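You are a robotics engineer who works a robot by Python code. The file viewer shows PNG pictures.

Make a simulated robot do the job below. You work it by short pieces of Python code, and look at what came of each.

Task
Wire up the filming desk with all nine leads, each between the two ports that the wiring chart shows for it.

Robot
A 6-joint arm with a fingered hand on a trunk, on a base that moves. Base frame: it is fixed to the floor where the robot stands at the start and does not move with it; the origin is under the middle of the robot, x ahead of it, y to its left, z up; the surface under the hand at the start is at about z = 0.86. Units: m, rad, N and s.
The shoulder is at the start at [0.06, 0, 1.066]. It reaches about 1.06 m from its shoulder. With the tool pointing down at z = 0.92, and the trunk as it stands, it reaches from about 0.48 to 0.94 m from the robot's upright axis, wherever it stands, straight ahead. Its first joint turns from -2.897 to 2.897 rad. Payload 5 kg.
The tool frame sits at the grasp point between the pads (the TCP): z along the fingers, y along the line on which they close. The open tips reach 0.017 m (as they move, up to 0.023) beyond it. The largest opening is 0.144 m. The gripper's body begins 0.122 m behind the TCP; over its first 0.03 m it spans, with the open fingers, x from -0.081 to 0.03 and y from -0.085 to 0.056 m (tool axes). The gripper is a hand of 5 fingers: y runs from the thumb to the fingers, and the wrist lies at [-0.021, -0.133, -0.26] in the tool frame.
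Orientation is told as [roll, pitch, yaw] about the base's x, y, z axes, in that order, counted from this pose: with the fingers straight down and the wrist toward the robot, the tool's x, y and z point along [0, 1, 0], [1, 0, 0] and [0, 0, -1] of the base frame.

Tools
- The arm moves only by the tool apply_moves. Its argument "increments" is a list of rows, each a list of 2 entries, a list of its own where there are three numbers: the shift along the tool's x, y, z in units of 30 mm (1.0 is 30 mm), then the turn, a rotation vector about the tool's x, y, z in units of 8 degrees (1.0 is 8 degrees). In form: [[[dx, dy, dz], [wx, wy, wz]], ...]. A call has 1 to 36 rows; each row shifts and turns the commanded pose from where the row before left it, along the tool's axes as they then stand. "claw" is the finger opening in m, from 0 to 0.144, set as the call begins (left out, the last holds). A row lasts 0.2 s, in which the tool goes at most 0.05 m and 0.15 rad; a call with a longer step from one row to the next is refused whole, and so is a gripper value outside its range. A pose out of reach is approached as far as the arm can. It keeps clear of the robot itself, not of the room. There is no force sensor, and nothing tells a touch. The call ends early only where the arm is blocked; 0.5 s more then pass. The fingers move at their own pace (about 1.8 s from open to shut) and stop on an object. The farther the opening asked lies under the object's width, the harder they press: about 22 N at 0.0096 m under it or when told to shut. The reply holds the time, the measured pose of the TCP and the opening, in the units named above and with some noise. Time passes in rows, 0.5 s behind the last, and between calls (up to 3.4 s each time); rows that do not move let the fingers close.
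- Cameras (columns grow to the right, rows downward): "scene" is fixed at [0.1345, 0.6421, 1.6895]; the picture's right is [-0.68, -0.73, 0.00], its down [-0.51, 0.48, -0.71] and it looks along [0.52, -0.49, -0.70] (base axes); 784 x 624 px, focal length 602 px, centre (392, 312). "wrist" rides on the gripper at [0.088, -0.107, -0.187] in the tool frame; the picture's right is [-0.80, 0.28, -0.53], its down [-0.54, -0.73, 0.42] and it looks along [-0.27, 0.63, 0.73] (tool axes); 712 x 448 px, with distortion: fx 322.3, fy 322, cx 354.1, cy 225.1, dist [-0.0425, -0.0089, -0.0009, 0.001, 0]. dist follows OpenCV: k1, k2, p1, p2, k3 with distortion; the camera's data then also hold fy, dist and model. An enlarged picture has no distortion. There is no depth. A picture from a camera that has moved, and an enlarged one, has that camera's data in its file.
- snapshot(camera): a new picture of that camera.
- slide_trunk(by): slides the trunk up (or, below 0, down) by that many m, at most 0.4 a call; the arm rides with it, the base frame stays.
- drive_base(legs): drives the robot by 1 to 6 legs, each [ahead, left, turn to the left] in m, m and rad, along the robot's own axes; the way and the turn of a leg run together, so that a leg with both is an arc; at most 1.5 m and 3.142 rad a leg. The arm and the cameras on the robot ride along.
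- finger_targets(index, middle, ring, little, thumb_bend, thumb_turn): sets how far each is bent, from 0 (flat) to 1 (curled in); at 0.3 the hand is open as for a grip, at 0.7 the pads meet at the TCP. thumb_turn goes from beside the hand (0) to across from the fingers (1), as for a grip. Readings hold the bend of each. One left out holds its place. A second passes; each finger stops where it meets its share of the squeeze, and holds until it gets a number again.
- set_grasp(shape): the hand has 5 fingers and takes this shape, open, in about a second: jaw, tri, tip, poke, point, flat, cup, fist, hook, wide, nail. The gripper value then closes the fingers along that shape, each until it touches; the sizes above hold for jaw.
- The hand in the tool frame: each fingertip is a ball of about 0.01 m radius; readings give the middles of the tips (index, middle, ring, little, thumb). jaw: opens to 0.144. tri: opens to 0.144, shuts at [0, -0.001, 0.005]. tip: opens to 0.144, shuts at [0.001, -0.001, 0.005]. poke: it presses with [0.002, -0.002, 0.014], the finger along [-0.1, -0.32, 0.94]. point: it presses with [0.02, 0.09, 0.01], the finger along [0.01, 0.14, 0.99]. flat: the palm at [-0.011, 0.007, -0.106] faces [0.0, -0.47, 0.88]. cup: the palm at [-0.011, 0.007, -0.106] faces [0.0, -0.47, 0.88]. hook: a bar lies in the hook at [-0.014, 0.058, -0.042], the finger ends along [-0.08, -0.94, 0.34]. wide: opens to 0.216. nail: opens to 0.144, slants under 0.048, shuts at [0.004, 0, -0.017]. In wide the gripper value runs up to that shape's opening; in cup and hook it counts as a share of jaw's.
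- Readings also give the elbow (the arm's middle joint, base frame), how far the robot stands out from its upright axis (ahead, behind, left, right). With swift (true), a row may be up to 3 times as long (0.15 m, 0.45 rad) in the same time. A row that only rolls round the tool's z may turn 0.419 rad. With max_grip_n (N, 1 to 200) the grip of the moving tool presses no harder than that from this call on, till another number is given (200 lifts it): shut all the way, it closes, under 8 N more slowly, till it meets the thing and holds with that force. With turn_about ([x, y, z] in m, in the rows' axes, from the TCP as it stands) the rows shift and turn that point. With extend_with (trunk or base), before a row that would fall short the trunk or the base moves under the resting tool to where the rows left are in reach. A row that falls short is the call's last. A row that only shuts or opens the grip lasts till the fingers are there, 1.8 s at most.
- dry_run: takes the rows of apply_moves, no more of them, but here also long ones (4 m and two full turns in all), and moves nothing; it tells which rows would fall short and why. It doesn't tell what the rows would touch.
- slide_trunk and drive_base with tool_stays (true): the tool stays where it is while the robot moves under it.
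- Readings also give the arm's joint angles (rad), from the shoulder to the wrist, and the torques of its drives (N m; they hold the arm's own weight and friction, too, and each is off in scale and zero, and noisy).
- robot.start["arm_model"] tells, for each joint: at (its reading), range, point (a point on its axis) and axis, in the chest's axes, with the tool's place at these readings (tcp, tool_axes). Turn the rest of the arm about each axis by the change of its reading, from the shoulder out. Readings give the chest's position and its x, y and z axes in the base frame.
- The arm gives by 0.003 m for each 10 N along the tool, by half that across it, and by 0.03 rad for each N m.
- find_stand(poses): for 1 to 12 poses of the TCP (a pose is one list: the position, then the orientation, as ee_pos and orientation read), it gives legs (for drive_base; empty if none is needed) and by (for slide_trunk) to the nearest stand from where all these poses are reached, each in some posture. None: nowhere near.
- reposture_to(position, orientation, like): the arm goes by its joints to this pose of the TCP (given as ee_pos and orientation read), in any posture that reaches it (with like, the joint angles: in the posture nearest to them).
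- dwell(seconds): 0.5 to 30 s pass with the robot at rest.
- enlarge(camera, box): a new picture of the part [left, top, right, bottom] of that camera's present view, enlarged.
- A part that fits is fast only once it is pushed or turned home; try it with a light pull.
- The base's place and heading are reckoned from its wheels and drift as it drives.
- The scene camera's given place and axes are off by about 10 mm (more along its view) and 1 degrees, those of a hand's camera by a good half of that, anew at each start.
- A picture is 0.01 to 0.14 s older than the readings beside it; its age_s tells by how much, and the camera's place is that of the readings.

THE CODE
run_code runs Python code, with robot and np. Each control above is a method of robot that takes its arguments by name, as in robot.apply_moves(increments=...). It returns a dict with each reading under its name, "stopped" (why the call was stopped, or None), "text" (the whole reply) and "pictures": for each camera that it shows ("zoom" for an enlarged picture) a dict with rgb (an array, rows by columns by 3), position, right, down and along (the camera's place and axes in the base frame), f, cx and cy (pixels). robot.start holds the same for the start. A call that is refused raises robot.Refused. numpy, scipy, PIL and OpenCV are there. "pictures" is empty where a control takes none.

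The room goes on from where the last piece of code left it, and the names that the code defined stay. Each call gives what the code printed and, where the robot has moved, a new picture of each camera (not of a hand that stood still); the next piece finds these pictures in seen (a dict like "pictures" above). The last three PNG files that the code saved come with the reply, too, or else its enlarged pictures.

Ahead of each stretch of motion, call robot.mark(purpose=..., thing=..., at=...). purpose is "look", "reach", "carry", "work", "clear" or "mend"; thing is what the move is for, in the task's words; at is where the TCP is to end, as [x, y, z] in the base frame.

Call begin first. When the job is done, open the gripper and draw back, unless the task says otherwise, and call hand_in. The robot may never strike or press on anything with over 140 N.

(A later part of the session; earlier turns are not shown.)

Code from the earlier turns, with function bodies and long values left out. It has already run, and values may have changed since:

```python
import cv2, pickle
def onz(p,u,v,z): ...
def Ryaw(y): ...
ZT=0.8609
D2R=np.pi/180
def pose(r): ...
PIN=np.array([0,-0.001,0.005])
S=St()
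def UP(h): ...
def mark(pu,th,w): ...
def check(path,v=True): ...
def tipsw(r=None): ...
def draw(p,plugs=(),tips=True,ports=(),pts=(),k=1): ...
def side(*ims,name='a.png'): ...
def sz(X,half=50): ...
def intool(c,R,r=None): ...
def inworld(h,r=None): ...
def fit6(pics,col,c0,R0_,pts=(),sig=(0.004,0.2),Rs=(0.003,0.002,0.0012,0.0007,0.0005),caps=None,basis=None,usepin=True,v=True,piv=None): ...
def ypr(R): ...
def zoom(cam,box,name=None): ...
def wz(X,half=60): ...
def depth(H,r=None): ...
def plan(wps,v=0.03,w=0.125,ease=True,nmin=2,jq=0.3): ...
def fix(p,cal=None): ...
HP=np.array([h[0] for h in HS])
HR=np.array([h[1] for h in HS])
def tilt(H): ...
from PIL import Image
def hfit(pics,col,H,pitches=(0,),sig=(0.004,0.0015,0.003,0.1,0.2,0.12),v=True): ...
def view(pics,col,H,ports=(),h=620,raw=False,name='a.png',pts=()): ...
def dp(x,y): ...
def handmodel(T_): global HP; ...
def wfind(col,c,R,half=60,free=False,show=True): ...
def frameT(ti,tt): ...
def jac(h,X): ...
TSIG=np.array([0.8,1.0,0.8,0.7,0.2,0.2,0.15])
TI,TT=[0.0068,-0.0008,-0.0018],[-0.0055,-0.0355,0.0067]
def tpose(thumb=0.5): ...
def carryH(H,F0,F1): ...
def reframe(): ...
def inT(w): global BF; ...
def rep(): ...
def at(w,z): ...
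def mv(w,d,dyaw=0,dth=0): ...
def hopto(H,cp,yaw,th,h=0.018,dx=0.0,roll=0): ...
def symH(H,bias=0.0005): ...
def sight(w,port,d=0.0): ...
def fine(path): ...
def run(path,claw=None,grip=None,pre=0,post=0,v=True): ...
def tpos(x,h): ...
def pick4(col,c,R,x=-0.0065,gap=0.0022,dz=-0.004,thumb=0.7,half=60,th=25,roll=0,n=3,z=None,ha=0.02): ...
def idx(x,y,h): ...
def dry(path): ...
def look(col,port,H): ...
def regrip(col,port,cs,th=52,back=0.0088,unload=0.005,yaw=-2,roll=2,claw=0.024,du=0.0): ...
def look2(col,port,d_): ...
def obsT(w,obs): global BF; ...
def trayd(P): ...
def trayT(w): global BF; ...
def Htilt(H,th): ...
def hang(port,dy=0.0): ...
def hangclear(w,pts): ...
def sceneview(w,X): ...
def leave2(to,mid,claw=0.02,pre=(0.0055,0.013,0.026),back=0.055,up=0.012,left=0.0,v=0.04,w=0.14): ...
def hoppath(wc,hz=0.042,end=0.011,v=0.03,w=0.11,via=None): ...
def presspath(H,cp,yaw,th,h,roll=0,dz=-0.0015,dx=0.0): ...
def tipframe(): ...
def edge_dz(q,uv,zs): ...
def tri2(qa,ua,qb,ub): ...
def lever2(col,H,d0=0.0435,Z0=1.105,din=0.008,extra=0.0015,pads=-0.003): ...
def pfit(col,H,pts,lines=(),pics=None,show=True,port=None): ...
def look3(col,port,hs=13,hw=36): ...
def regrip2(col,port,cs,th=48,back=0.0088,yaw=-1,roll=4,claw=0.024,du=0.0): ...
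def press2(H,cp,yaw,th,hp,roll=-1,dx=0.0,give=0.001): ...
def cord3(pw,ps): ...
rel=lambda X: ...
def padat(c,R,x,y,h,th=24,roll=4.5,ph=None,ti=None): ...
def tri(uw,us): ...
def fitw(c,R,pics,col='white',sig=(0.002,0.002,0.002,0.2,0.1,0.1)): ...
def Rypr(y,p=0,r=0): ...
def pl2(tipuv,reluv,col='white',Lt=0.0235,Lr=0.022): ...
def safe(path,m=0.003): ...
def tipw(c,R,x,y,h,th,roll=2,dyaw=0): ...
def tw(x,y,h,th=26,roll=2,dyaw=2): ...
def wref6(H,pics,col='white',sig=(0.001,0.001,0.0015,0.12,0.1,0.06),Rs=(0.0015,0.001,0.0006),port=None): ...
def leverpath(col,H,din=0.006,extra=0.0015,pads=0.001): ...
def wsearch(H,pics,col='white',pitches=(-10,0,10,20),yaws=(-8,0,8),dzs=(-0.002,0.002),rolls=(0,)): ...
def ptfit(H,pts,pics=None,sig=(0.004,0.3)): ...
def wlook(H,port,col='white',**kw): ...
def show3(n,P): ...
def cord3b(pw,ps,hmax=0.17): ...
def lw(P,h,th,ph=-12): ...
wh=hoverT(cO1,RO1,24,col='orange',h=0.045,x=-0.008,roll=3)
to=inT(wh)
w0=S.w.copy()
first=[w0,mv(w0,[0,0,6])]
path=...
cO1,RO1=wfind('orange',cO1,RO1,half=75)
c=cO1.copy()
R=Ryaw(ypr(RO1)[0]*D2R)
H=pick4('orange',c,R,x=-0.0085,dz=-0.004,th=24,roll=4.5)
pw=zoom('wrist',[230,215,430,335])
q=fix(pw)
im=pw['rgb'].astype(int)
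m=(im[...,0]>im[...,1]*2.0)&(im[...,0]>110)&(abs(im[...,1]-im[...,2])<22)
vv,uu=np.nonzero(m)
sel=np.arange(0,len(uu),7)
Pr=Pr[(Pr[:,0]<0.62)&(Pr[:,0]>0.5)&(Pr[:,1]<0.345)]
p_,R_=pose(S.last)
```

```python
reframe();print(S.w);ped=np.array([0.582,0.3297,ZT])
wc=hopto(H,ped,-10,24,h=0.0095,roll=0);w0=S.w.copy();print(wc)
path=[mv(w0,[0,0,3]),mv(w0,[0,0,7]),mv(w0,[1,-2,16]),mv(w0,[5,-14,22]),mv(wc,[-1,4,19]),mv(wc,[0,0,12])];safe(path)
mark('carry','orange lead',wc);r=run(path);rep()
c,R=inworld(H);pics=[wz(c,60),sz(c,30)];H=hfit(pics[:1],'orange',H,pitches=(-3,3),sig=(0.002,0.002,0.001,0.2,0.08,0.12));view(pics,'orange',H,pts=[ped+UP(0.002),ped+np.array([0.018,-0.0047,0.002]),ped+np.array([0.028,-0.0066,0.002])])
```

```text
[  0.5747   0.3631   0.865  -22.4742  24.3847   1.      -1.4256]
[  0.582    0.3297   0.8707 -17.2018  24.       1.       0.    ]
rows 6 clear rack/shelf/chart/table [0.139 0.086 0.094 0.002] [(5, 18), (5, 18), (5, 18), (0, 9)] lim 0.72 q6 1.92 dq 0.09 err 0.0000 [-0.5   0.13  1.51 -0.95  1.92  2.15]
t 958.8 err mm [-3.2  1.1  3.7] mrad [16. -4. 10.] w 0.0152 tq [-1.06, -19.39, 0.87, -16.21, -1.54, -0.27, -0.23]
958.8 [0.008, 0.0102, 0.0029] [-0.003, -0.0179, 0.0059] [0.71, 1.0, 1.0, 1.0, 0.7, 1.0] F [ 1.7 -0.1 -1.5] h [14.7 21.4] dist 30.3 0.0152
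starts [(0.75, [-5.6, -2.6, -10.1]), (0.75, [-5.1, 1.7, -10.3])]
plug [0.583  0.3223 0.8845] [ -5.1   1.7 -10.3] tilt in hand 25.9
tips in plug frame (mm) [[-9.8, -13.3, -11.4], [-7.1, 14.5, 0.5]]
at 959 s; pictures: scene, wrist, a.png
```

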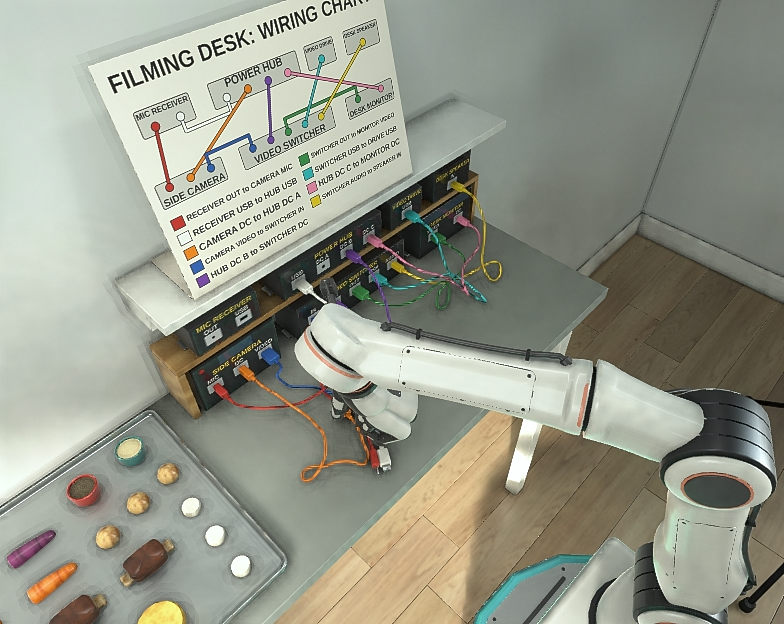

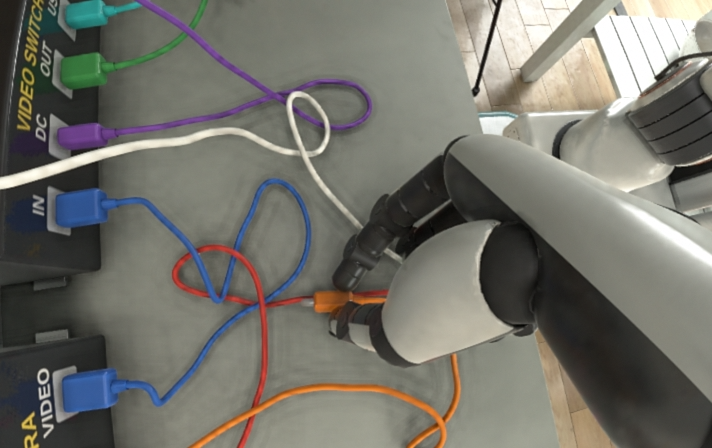

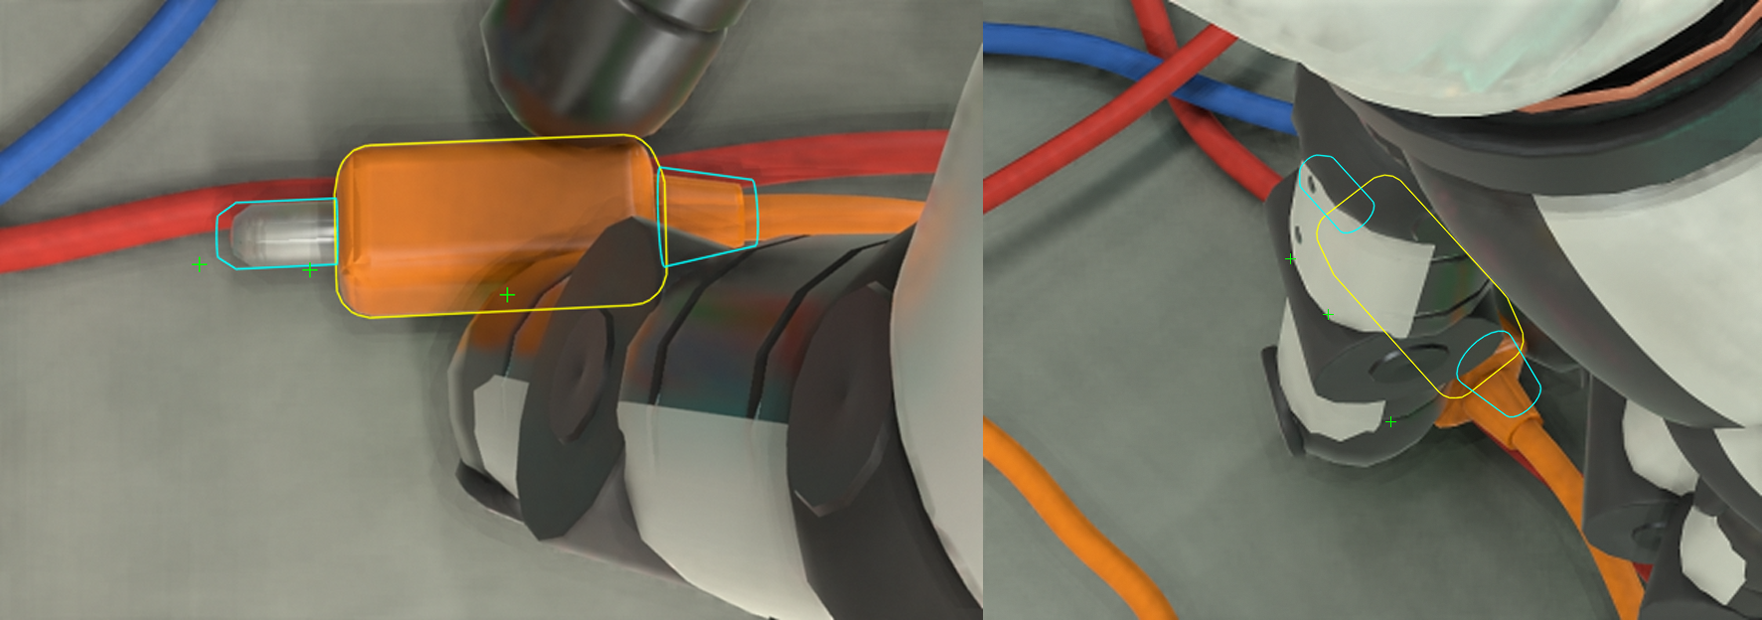

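```python
reframe();print(S.w)
T_=tipsw();pn=T_[[0,4]].mean(0);m=T_[4]-T_[0];ro=np.arcsin(m[2]/np.linalg.norm(m))/D2R;print('pad line roll',ro)
R=Rypr(-6,0,ro);c=pn+R@np.array([0.0075,0,-0.002]);c,R=fit6(pics,'orange',c,R,sig=(0.002,0.001,0.0015,0.15,0.08,0.1),Rs=(0.002,0.0012,0.0007,0.0005));H=intool(c,R);print(c,'h %.1f'%(1000*(c[2]-ZT)),ypr(R),tilt(H));depth(H);view(pics,'orange',H)
q=fix(pics[0]);Pr=np.array([onz(q,*dp(*u)[1],ZT+0.002) for u in[(20,248),(150,218),(280,195),(720,167),(850,155),(930,152)]]);print(Pr.round(4))
```

```text
[  0.5776   0.3215   0.8755 -11.4372  24.6755   1.      11.8653]
pad line roll 12.813397788864744
fit d [1.  0.6 0.3] [ 6.7  1.  -0.1] +- [0.2 0.2 0.7] [2.4 3.2 1. ] n [89, 60, 18] rms 0.14
[0.5829 0.3228 0.8777] h 16.5 [-5.8  1.  19.6] 26.848590925413912
tips in plug frame (mm) [[-9.7, -15.4, 3.4], [-7.3, 14.6, -0.1]]
[[0.6259 0.3195 0.8632]
 [0.614  0.3184 0.8632]
 [0.602  0.3179 0.8632]
 [0.5606 0.3207 0.8632]
 [0.548  0.3213 0.8632]
 [0.5402 0.322  0.8632]]
at 959 s; pictures: a.png
```

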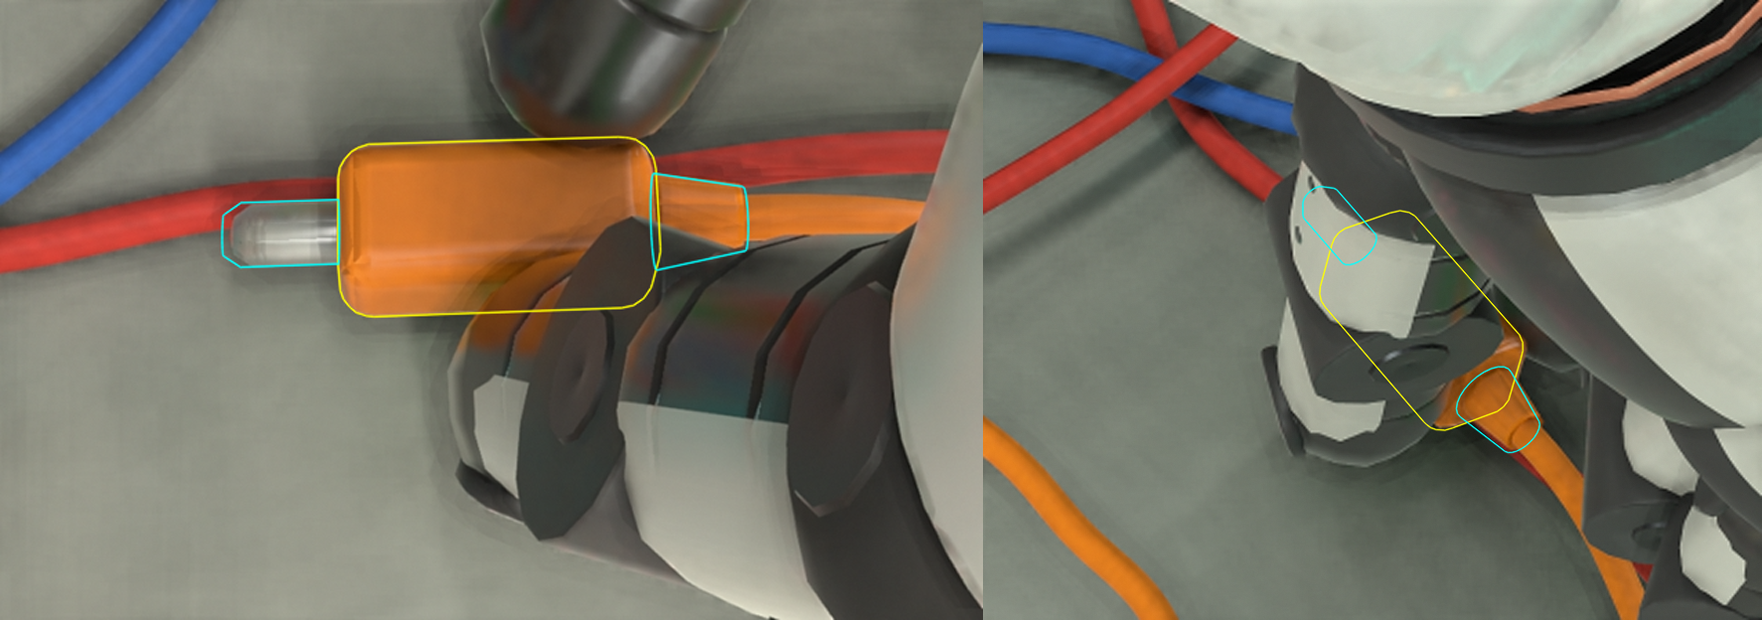

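```python
ped=np.array([0.577,0.3195,ZT]);path=press2(H,ped,-4,32,0.0085,roll=0);path[0][2]+=0.002;safe(path)
mark('work','orange lead',path[-1]);S.h0=S.last;F0_=S.last['fingertips'];r=run(path);rep()
H=carryH(H,F0_,r['fingertips']);c,R=inworld(H);R=Rypr(ypr(R)[0],-3,0);c[2]=ZT+0.0102;pics=[wz(c,60),sz(c,30)]
H=wref6(intool(c,R),pics,col='orange',sig=(0.002,0.001,0.0015,0.15,0.1,0.1),Rs=(0.002,0.0012,0.0007,0.0005))
```

```text
err [-3.3  1.2  3.7] down 10.5
rows 4 clear rack/shelf/chart/table [0.148 0.096 0.104 0.004] [(0, 18), (0, 18), (0, 18), (3, 2)] lim 0.73 q6 1.93 dq 0.17 err 0.0000 [-0.62  0.16  1.57 -1.18  1.93  2.27]
t 960.1 err mm [-3.5  0.9  7.3] mrad [14. -8.  9.] w 0.0145 tq [-0.61, -16.29, 0.22, -13.15, -0.83, 0.18, -0.51]
960.1 [0.0091, 0.0098, 0.0028] [-0.0014, -0.0174, 0.0059] [0.71, 1.0, 1.0, 1.0, 0.7, 1.0] F [ 0.2 -1.  -6.4] h [11.6 12. ] dist 29.3 0.0145
fit d [ 0.1 -1.1  0.6] [ 2.4 -2.8 -4.5] +- [0.2 0.3 1.4] [2.1 4.  1.1] n [86, 42] rms 0.14
[0.5863 0.3174 0.872 ] h 10.8 [-9.2 -5.7  2.7] tilt 26.7
tips in plug frame (mm) [[-8.5, -14.8, 2.4], [-8.5, 14.5, 1.4]]
at 961 s; pictures: scene, wrist, a.png
```

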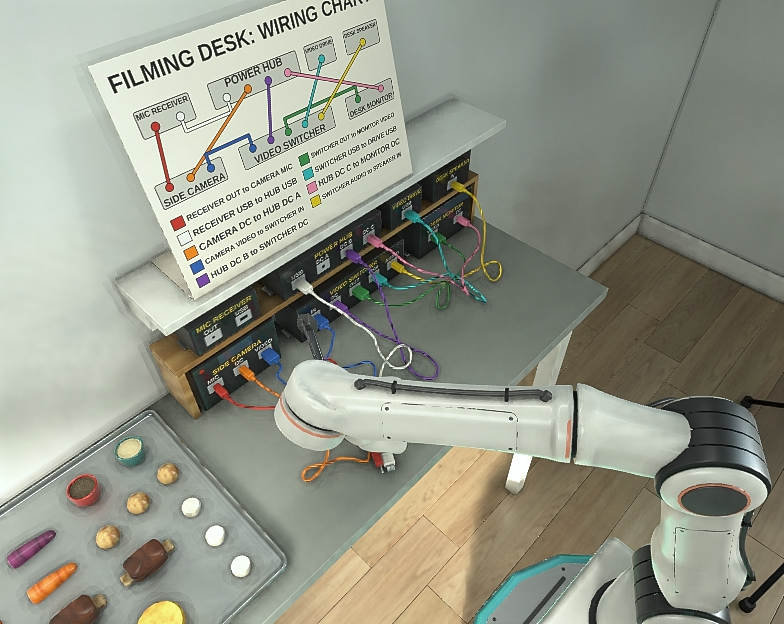

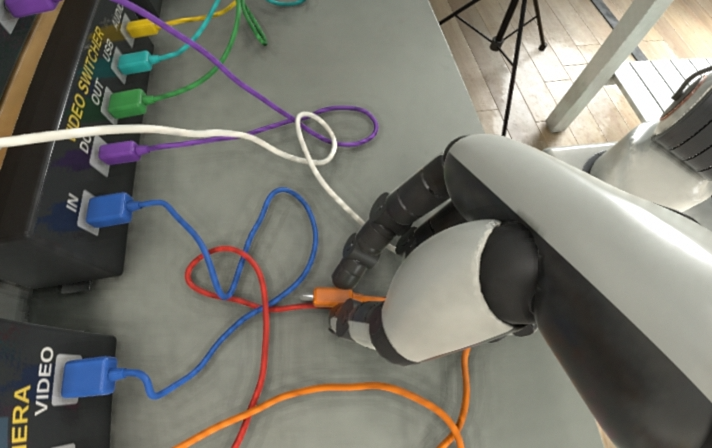

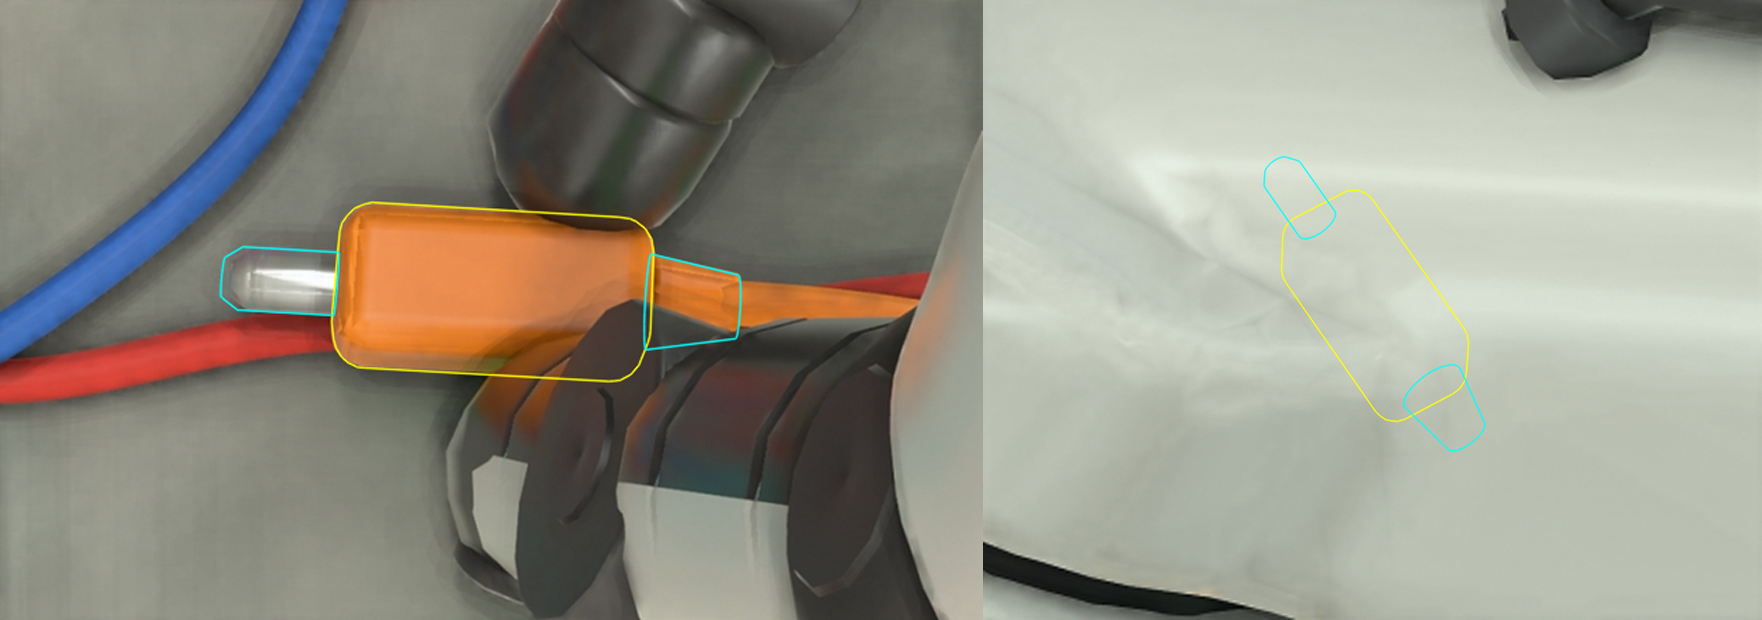

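```python
p_,R_=pose(S.last);Pk=p_+HP@R_.T;dt=np.array(S.last['joint torques'])-np.array(S.h0['joint torques']);print(dt)
print([(i,(Pk[i]-[0,0,ZT]).round(3).tolist(),round(1000*(Pk[i,2]-ZT-HR[i]))) for i in(0,1,2,9,11,13,15)])
# gravity part differs with the tilt: use a gravity model if there is one
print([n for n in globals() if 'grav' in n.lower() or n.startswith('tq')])
for nm,X in[('pinch',p_+R_@PIN)]+[(i,Pk[i]) for i in(9,11,13)]:
    J=jac(S.last,X);f=np.linalg.lstsq(J/TSIG[:,None],dt/TSIG,rcond=None)[0];print(nm,f.round(1),np.linalg.norm((dt-J@f)/TSIG).round(2))
Image.fromarray(zoom('scene',[335,425,425,495])['rgb']).save('a.png')
```

```text
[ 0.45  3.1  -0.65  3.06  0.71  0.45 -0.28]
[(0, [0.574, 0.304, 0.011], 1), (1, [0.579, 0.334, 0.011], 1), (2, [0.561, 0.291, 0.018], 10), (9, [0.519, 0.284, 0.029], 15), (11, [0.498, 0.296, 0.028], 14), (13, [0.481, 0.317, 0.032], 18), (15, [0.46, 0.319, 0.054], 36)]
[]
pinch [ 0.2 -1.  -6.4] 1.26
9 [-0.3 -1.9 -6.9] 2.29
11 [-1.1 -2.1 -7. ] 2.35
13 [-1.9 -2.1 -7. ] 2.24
at 961 s; pictures: a.png
```

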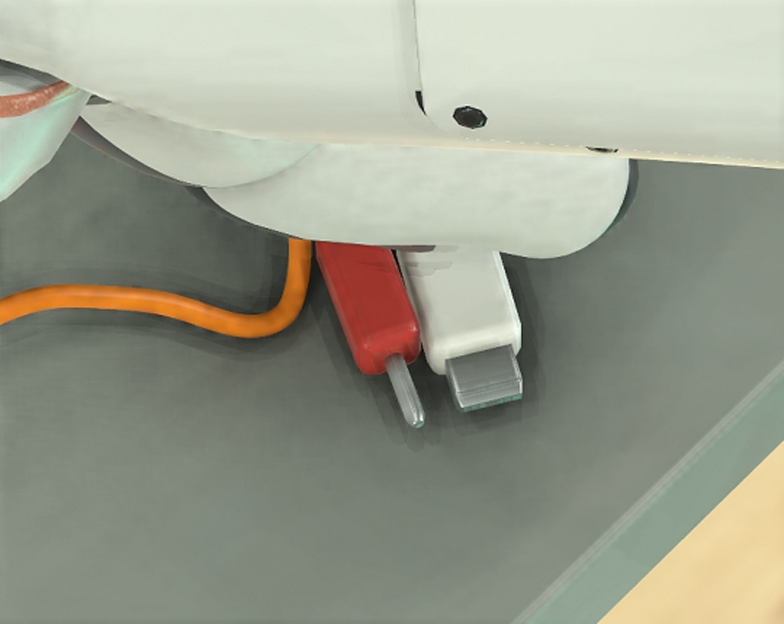

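```python
w0=S.w.copy();F0_=S.last['fingertips'];r=run([mv(w0,[0,0,-1.5]),mv(w0,[0,0,-3.2])]);rep()
H=carryH(H,F0_,r['fingertips']);c,R=inworld(H);c[2]=ZT+0.0102;pics=[wz(c,60)]
H=wref6(intool(c,R),pics,col='orange',sig=(0.002,0.001,0.0015,0.15,0.1,0.1),Rs=(0.002,0.0012,0.0007,0.0005))
```

```text
t 961.9 err mm [-3.7  1.3 10.6] mrad [ 19. -14.  10.] w 0.0145 tq [-0.35, -11.75, 0.62, -9.93, 0.16, 0.44, -0.77]
961.9 [0.0102, 0.0097, 0.0031] [-0.0016, -0.0172, 0.0065] [0.71, 1.0, 1.0, 1.0, 0.7, 1.0] F [  1.7  -1.3 -14.6] h [12.  11.5] dist 29.6 0.0145
fit d [-1.  -1.   0.6] [7.6 1.4 3. ] +- [0.2 0.3 1.4] [3.6 4.6 1.5] n [83, 52] rms 0.19
[0.5855 0.317  0.872 ] h 10.7 [-4.  -4.8  8.6] tilt 27.9
tips in plug frame (mm) [[-8.2, -13.1, 3.9], [-6.6, 16.0, -1.0]]
at 962 s; pictures: scene, wrist, a.png
```

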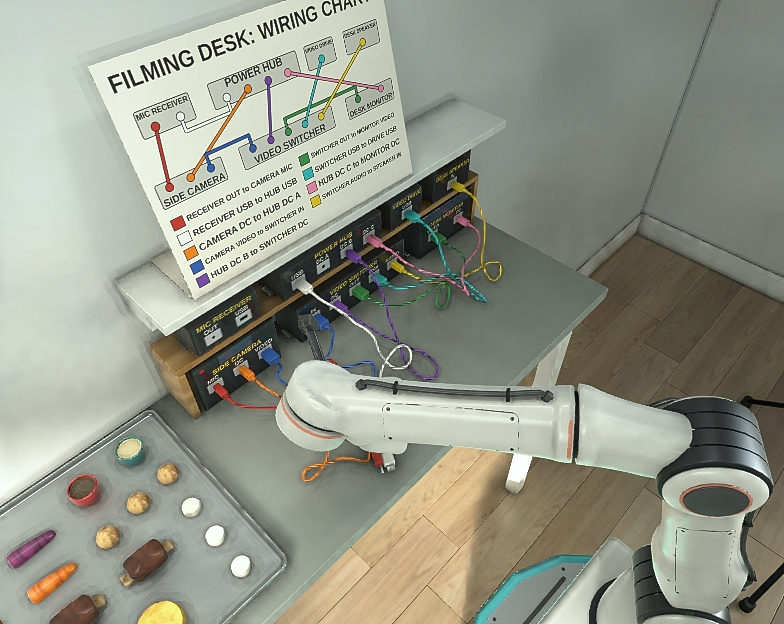

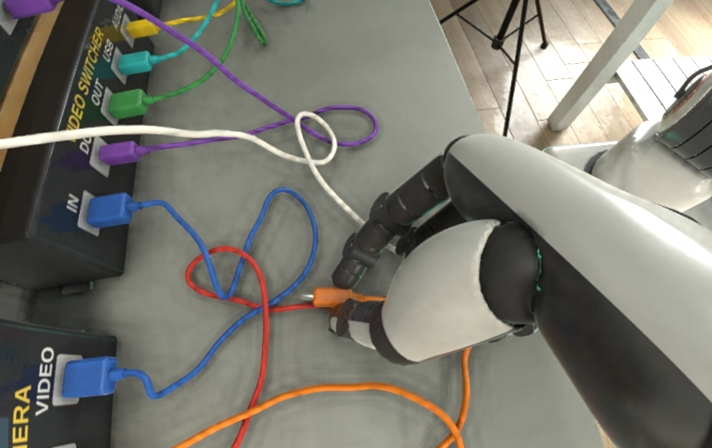

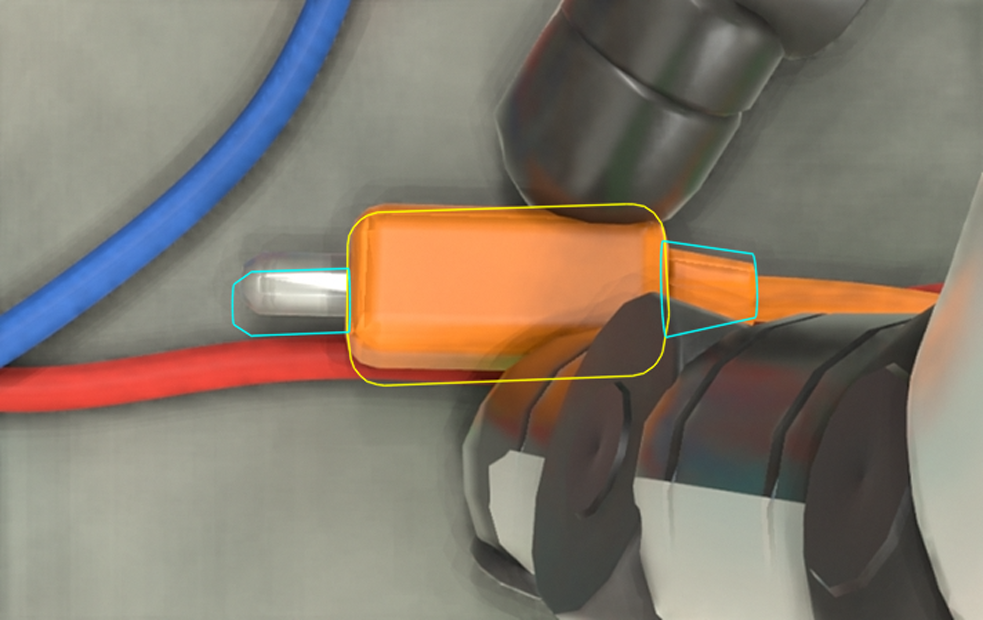

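```python
w0=S.w.copy();run([mv(w0,[0,0,4]),mv(w0,[0,0,7.5])],v=False);F0_=S.last['fingertips']
r=run([mv(w0,[0,0,9]),mv(w0,[0,0,10])],claw=0,grip=14);rep()
H=carryH(H,F0_,r['fingertips']);c,R=inworld(H);pics=[wz(c,60)]
H=wsearch(H,pics,col='orange',pitches=(-5,5),yaws=(-6,0,6),dzs=(0,))
```

```text
t 963.8 err mm [-3.2  0.2  5.6] mrad [14. -7. 10.] w 0.0162 tq [-1.21, -15.92, 0.65, -13.69, -0.56, 0.5, -0.59]
963.8 [0.0023, 0.0168, 0.003] [-0.0029, -0.0094, 0.0036] [0.68, 0.98, 0.99, 1.0, 0.71, 1.0] F [-1.3 -0.2 -5.8] h [11.4 16. ] dist 26.7 0.0162
0.78 [-19.1   1.5  19.1] tilt 33.7 tips in plug frame (mm) [[-8.5, -13.5, 4.1], [-10.5, 12.8, -0.2]]
0.78 [-18.5  -0.   18.3] tilt 32.1 tips in plug frame (mm) [[-8.6, -13.5, 3.9], [-10.2, 12.9, 0.0]]
0.76 [-18.5  -4.5  17.8] tilt 27.5 tips in plug frame (mm) [[-8.7, -13.6, 4.1], [-9.9, 12.8, 0.5]]
0.76 [-20.    3.2  20.7] tilt 35.3 tips in plug frame (mm) [[-8.4, -13.6, 4.5], [-10.9, 12.5, -0.6]]
0.76 [-17.3  -7.4  16.5] tilt 24.6 tips in plug frame (mm) [[-9.0, -13.6, 3.7], [-9.5, 13.0, 0.8]]
at 964 s; pictures: scene, wrist, a.png
```

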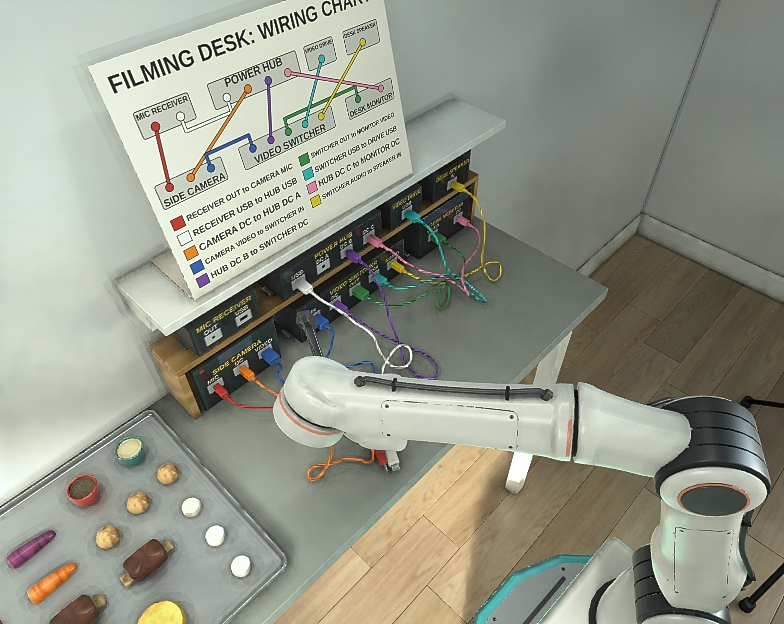

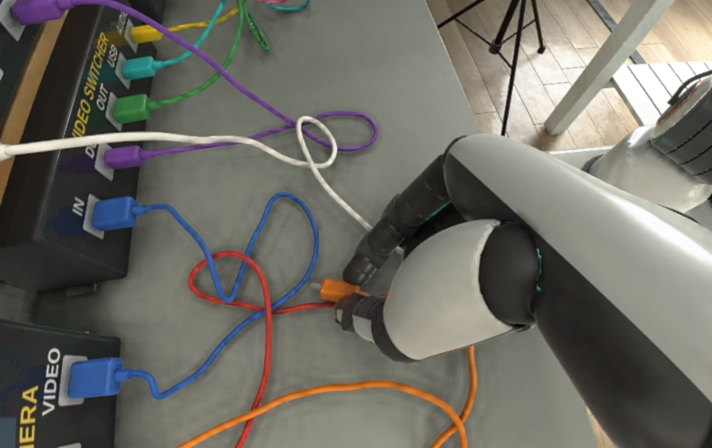

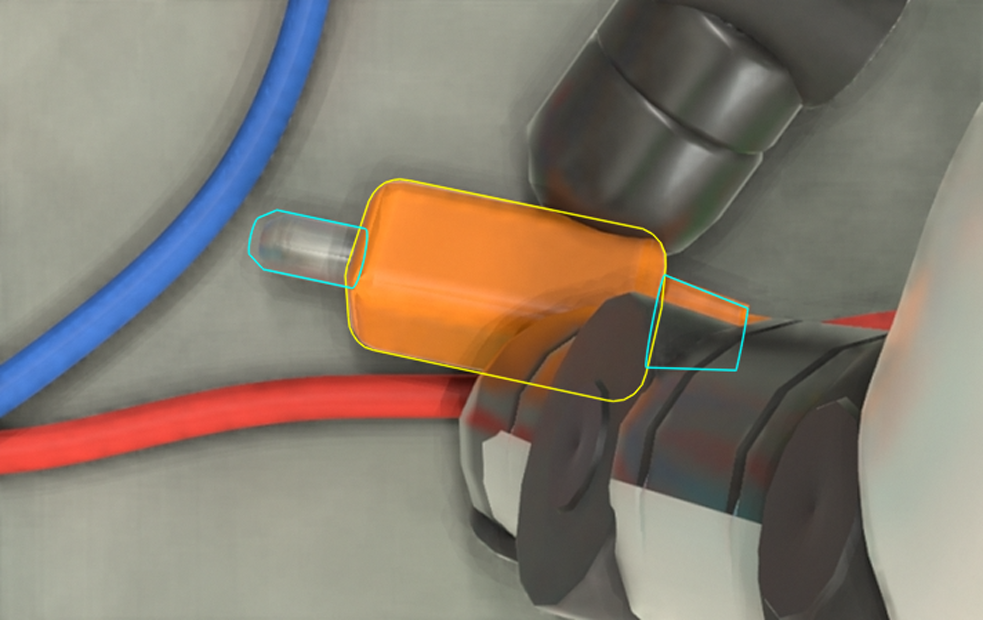

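```python
w0=S.w.copy();F0_=S.last['fingertips'];path=[mv(w0,[0,0,4]),mv(w0,[0,0,12]),mv(w0,[0,-2,28]),mv(w0,[2,-5,42])];safe(path)
mark('carry','orange lead',path[-1]);r=run(path,grip=20);rep()
H=carryH(H,F0_,r['fingertips']);c,R=inworld(H);pics=[wz(c,60),sz(c,30)]
H=wsearch(H,pics[:1],col='orange',pitches=(-6,0,6),yaws=(-5,5),dzs=(0,));view(pics,'orange',H)
```

```text
rows 4 clear rack/shelf/chart/table [0.148 0.103 0.111 0.014] [(3, 5), (0, 18), (0, 18), (0, 2)] lim 0.76 q6 1.96 dq 0.05 err 0.0000 [-0.61  0.16  1.46 -1.26  2.07  2.12]
t 965.1 err mm [-3.5 -0.   0.9] mrad [17. -1.  8.] w 0.0156 tq [-1.02, -18.9, 0.68, -16.15, -2.36, -0.67, -0.16]
965.1 [0.0009, 0.0185, 0.0042] [-0.0027, -0.0083, 0.0033] [0.67, 1.0, 1.0, 1.0, 0.71, 1.0] F [ 2.1 -1.6  0.2] h [46.5 53.3] dist 27.1 0.0156
0.79 [-18.6   9.9  27.7] tilt 41.7 tips in plug frame (mm) [[-8.6, -13.4, 5.4], [-10.7, 12.8, -1.0]]
0.76 [-17.    2.3  24.2] tilt 34.0 tips in plug frame (mm) [[-8.7, -13.5, 4.8], [-9.1, 13.1, 0.3]]
0.76 [-17.4   5.6  25.1] tilt 37.4 tips in plug frame (mm) [[-8.7, -13.5, 4.8], [-9.7, 13.0, -0.2]]
0.76 [-16.6  -1.5  23.7] tilt 30.3 tips in plug frame (mm) [[-8.8, -13.5, 4.9], [-8.6, 13.2, 0.7]]
0.74 [-18.9   5.   26.3] tilt 36.8 tips in plug frame (mm) [[-8.3, -13.7, 5.4], [-9.9, 12.8, -0.2]]
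at 965 s; pictures: scene, wrist, a.png
```

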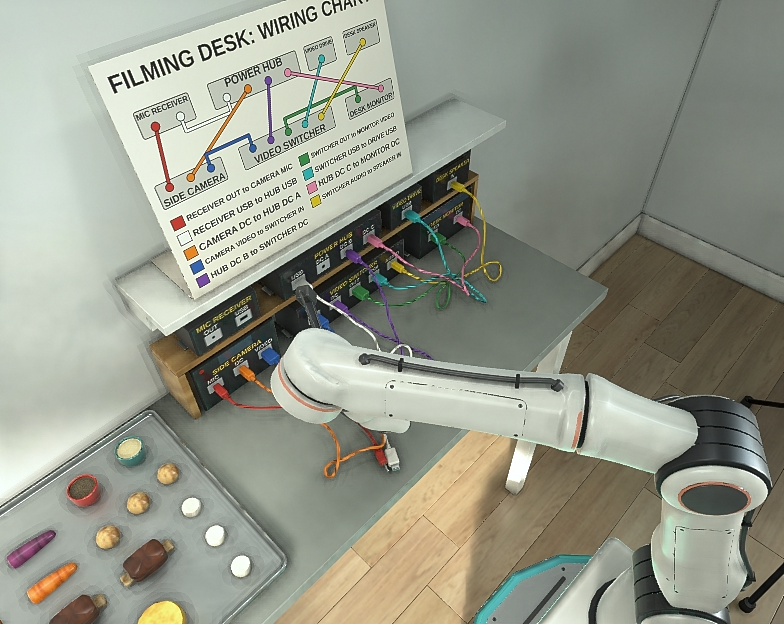

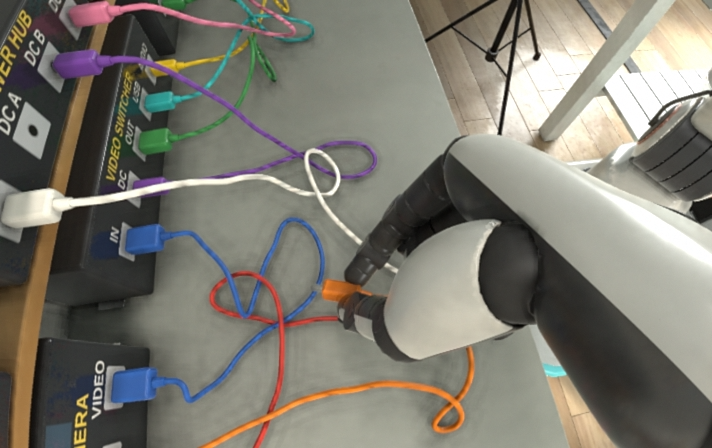

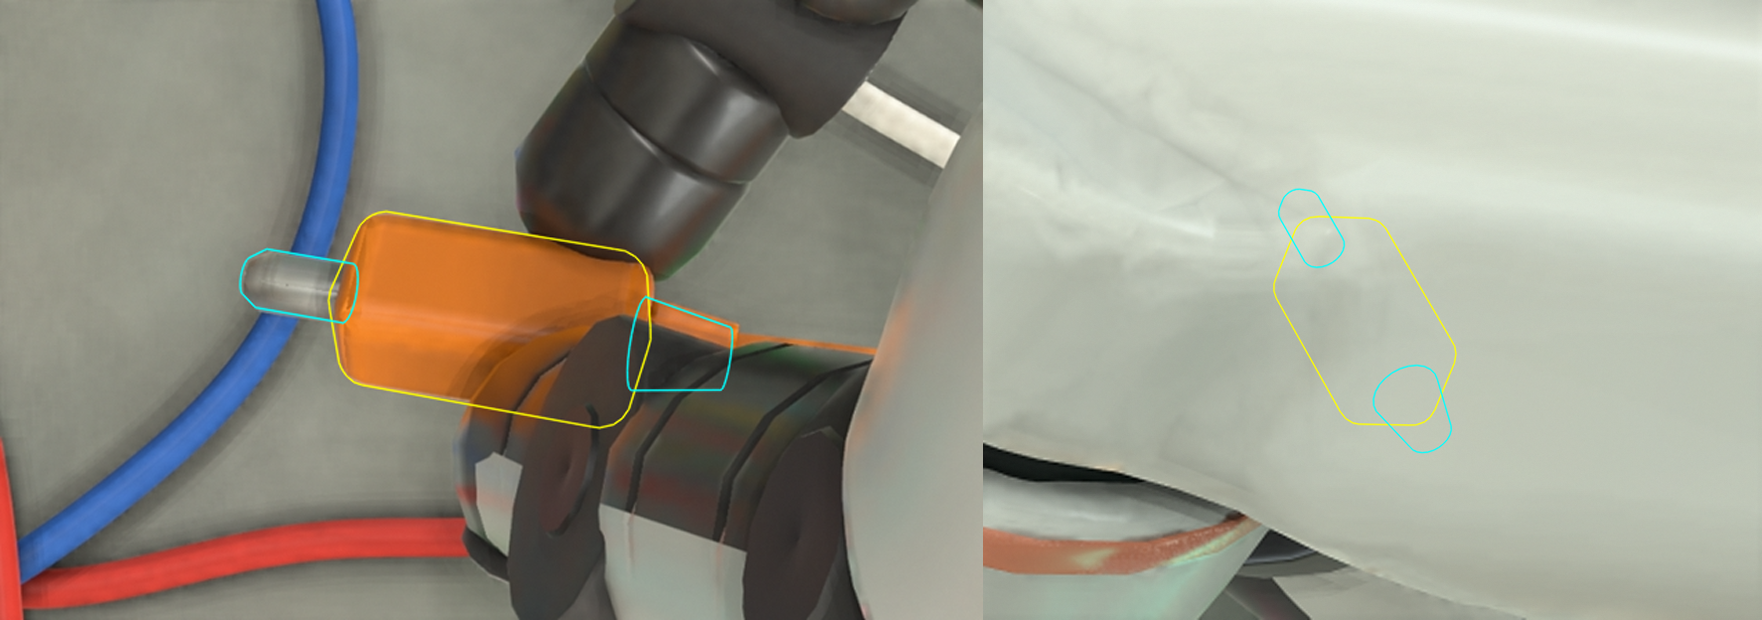

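```python
p=zoom('scene',[355,425,425,485]);S.pics=[p];view([p],'orange',H,raw=True)
```

```text
at 965 s; pictures: a.png
```

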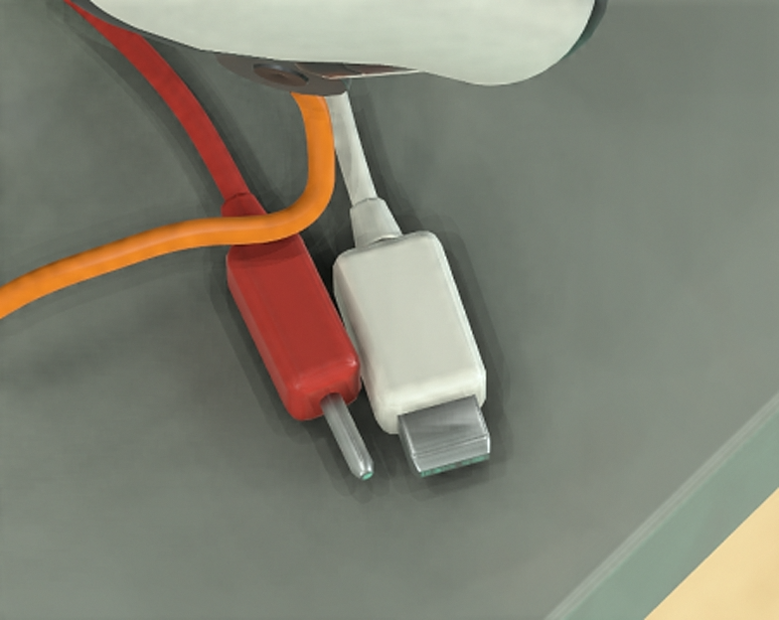

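```python
q=fix(p)
def flat2(tipuv,reluv,col,Lt,h):
    A=onz(q,*dp(*tipuv)[1],ZT+h);B=onz(q,*dp(*reluv)[1],ZT+h);a=(A-B)/np.linalg.norm(A-B);c=(A-Lt*a+B+0.022*a)/2
    c,R=fit6([p],col,c,Ryaw(np.arctan2(a[1],a[0])),sig=(0.001,0.001,0.0002,0.02,0.02,0.05),Rs=(0.001,0.0006),caps=[]);print(col,c,ypr(R));return c,R
cW1,RW1=flat2((454,463),(368,207),'white',0.0235,0.006);cR1,RR1=flat2((367,472),(238,201),'red',0.0275,0.0062)
side(draw(p,[('white',cW1,RW1),('red',cR1,RR1)],tips=False));print('R1 in W1',((cR1-cW1)@RW1*1000).round(1))
c,R=inworld(H);H=intool(tipsw()[[0,4]].mean(0)+Rypr(-17.5,4,25)@np.array([0.0091,0.0002,-0.0024]),Rypr(-17.5,4,25));reframe();print(S.w,tilt(H))
yaw=ypr(RW1)[0]-180;ped=cW1+RW1@np.array([-0.004,0.003,0]);print(yaw,ped)
wc=hopto(H,ped,yaw,33,h=0.018,roll=12);print(wc);check([wc])
```

```text
fit d [ 0.2 -0.1 -0. ] [ 0.4 -0.7  0.1] +- [0.3 0.1 0.2] [1.  1.  0.4] n [120, 69] rms 0.11
white [0.4688 0.3213 0.8672] [153.3  -0.7   0.4]
fit d [ 0.1 -0.3 -0. ] [ 0.7 -0.2  0.2] +- [0.2 0.1 0.2] [1.  1.  0.4] n [118, 65] rms 0.09
red [0.4818 0.3328 0.8674] [160.3  -0.2   0.7]
R1 in W1 [ -6.4 -16.1   0.4]
[  0.5758   0.3072   0.9104 -17.0897  30.6077   1.      13.604 ] 34.034495745223474
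-26.69999999999999 [0.4711 0.3168 0.8672]
[  0.4711   0.3168   0.8792 -24.603   33.       1.      12.    ]
rows 1 clear rack/shelf/chart/table [0.252 0.204 0.209 0.015] [(0, 18), (0, 18), (0, 18), (0, 2)] lim 0.60 q6 2.18 dq 0.27 err 0.0000 [-0.78  0.01  1.72 -1.29  2.18  2.4 ]
at 965 s; pictures: a.png
```

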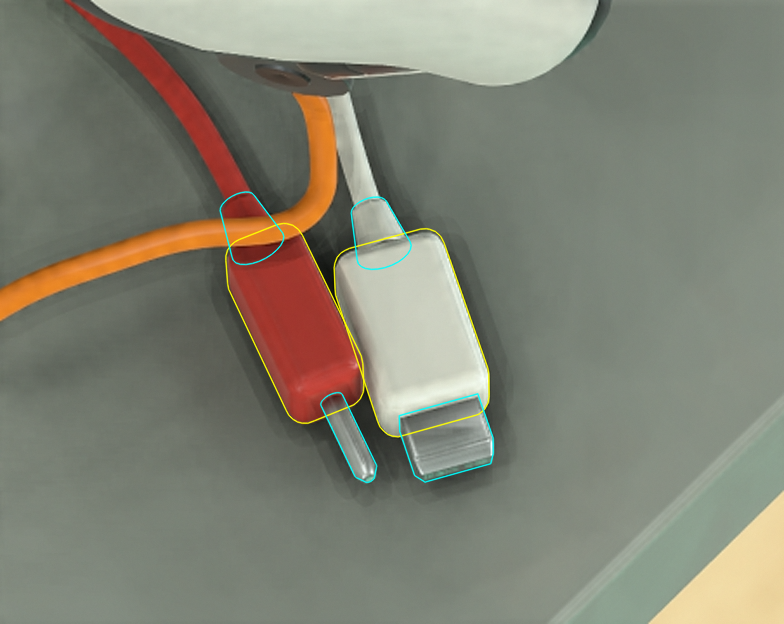

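```python
ped=cW1+RW1@np.array([0.0,0.0055,0]);wc=hopto(H,ped,yaw,32,h=0.018,roll=17)
path=plan([mv((S.w+wc)/2,[0,0,20]),mv(wc,[6,0,22]),mv(wc,[2,0,12])],v=0.03);safe(path);assert dry(path);mark('mend','orange lead',wc);r=run(path);rep()
c,R=inworld(H);pics=[wz(c,70),sz(c,34)];S.pics=pics;H=wref6(H,pics[:1],col='orange',sig=(0.001,0.001,0.001,0.15,0.08,0.08));c,R=inworld(H)
side(*[cv2.resize(i,None,fx=620/i.shape[0],fy=620/i.shape[0]) for i in [draw(p,[('orange',c,R),('white',cW1,RW1),('red',cR1,RR1)],tips=False) for p in pics]])
```

```text
rows 6 clear rack/shelf/chart/table [0.167 0.123 0.132 0.025] [(0, 5), (0, 18), (0, 18), (5, 2)] lim 0.59 q6 2.09 dq 0.08 err 0.0000 [-0.76 -0.05  1.74 -1.21  2.11  2.42]
dry: every row is in reach
t 966.9 err mm [-3.9 -1.4  2.4] mrad [13. -8.  9.] w 0.0156 tq [0.37, -13.57, 0.94, -15.97, -1.77, -0.2, -0.26]
966.9 [0.0009, 0.0185, 0.0042] [-0.0027, -0.0083, 0.0033] [0.67, 1.0, 1.0, 1.0, 0.71, 1.0] F [ 2.7 -2.5 -5.2] h [28.2 36.5] dist 27.1 0.0156
fit d [-0.   0.1  0.1] [-0.3  0.6  0.1] +- [0.3 0.6 0.8] [4.9 3.1 2.3] n [92, 52] rms 0.15
[0.4733 0.3125 0.8912] h 30.0 [-24.5   2.9  28.1] tilt 34.6
tips in plug frame (mm) [[-8.7, -13.6, 4.6], [-9.5, 13.1, -0.2]]
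at 967 s; pictures: scene, wrist, a.png
```

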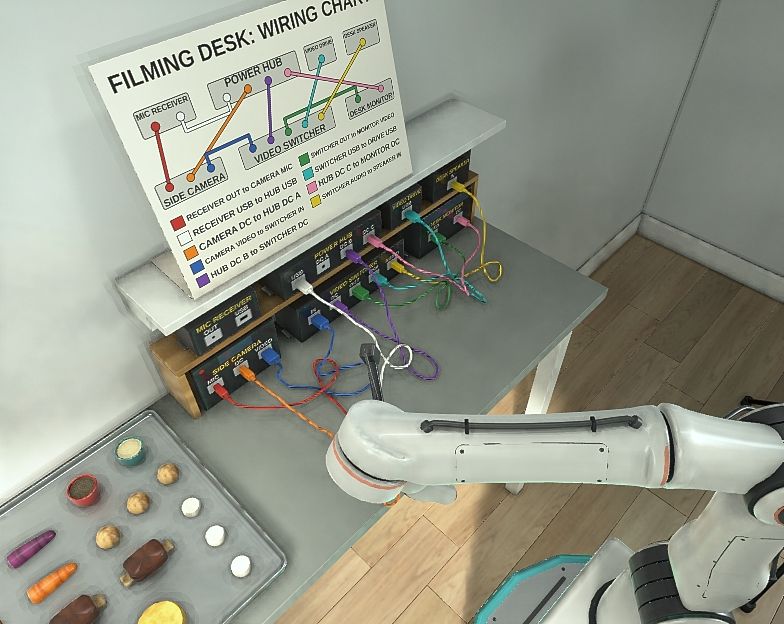

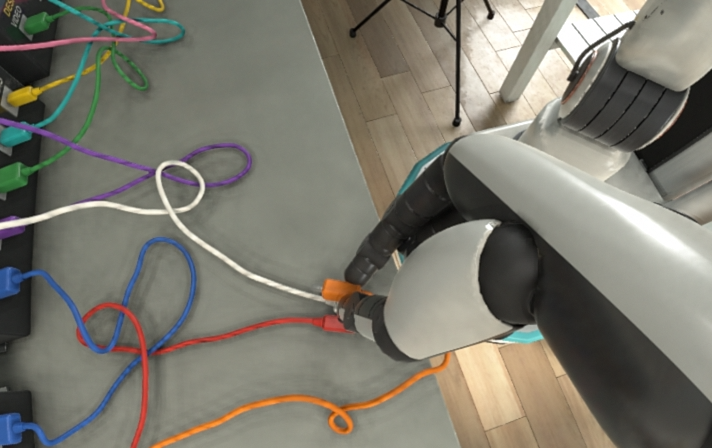

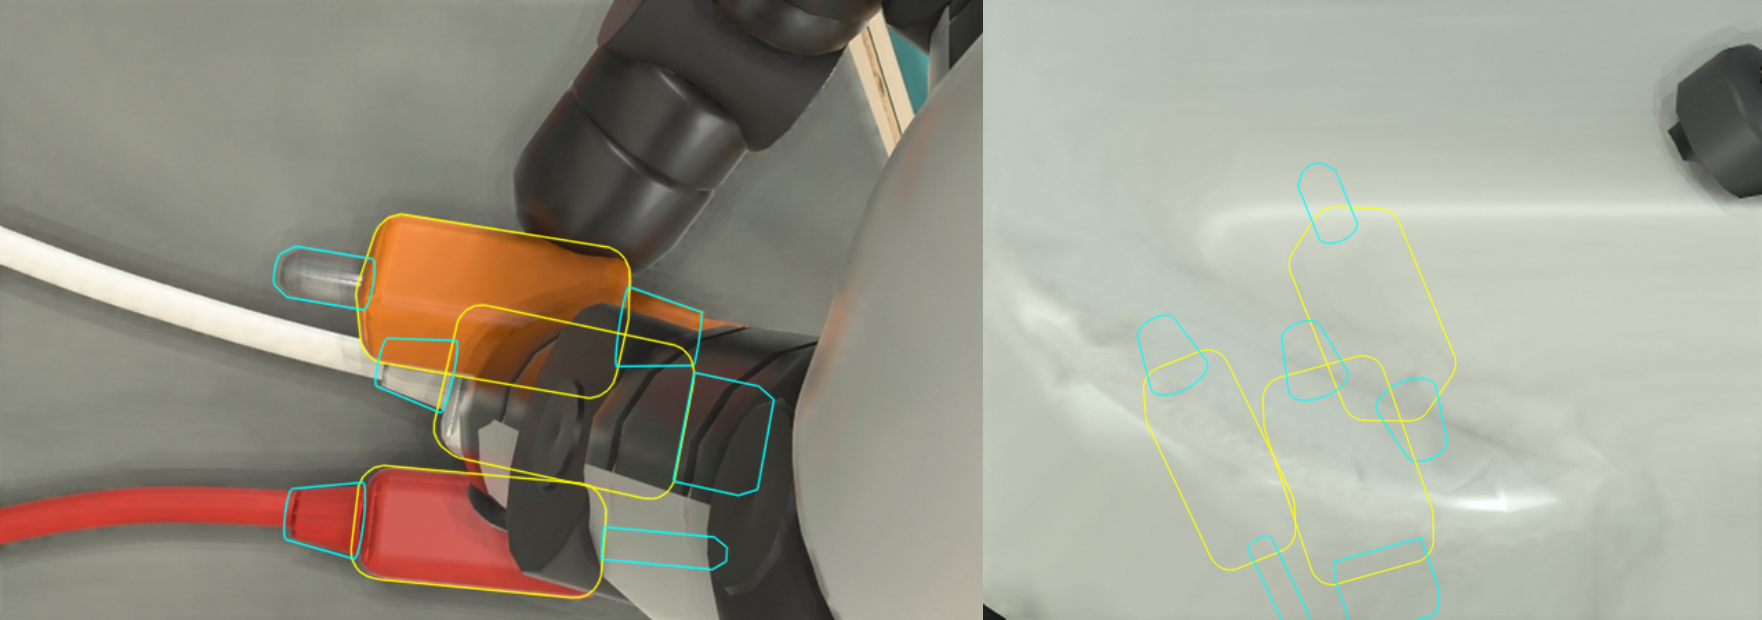

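```python
ped=cW1+RW1@np.array([0.0,0.005,0])+np.array([-0.0004,-0.0003,0]);path=press2(H,ped,yaw,32,0.0170,roll=17);safe(path);mark('work','orange lead',path[-1]);S.h0=S.last;F0_=S.last['fingertips']
r=run(path,grip=6);rep()
H=carryH(H,F0_,r['fingertips']);c,R=inworld(H);pics=[wz(c,60)]
H=wsearch(H,pics,col='orange',pitches=(-4,3),yaws=(0,),dzs=(0,-0.003),rolls=(0,-15))
```

```text
err [-3.8 -1.3  2.3] down 16.3
rows 4 clear rack/shelf/chart/table [0.257 0.211 0.217 0.008] [(1, 5), (3, 18), (3, 18), (3, 2)] lim 0.54 q6 2.06 dq 0.03 err 0.0000 [-0.76 -0.04  1.77 -1.18  2.06  2.46]
t 968.1 err mm [-5.6 -1.2  5.4] mrad [13. -8.  5.] w 0.0142 tq [0.02, -11.85, 0.78, -13.27, -0.96, 0.03, -0.45]
968.1 [0.0009, 0.0207, 0.0053] [-0.0011, -0.0082, 0.0045] [0.65, 1.0, 1.0, 1.0, 0.71, 1.0] F [ 0.2 -0.  -5.7] h [13.2 22.9] dist 29.0 0.0142
0.85 [-31.6   2.9  21.6] tilt 32.6 tips in plug frame (mm) [[-8.5, -15.3, -0.5], [-10.9, 13.5, -1.6]]
0.85 [-31.   -1.6  21.4] tilt 28.4 tips in plug frame (mm) [[-9.2, -14.5, 1.0], [-10.6, 14.4, 0.1]]
0.84 [-31.3  -0.4  20.9] tilt 29.5 tips in plug frame (mm) [[-8.9, -15.2, -0.4], [-10.5, 13.7, -1.1]]
0.84 [-32.1   5.   29.1] tilt 34.5 tips in plug frame (mm) [[-8.6, -14.7, 2.4], [-11.5, 13.7, -2.6]]
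0.83 [-31.8   1.2  28.2] tilt 30.9 tips in plug frame (mm) [[-8.8, -14.6, 2.4], [-11.0, 14.0, -2.0]]
at 968 s; pictures: scene, wrist, a.png
```

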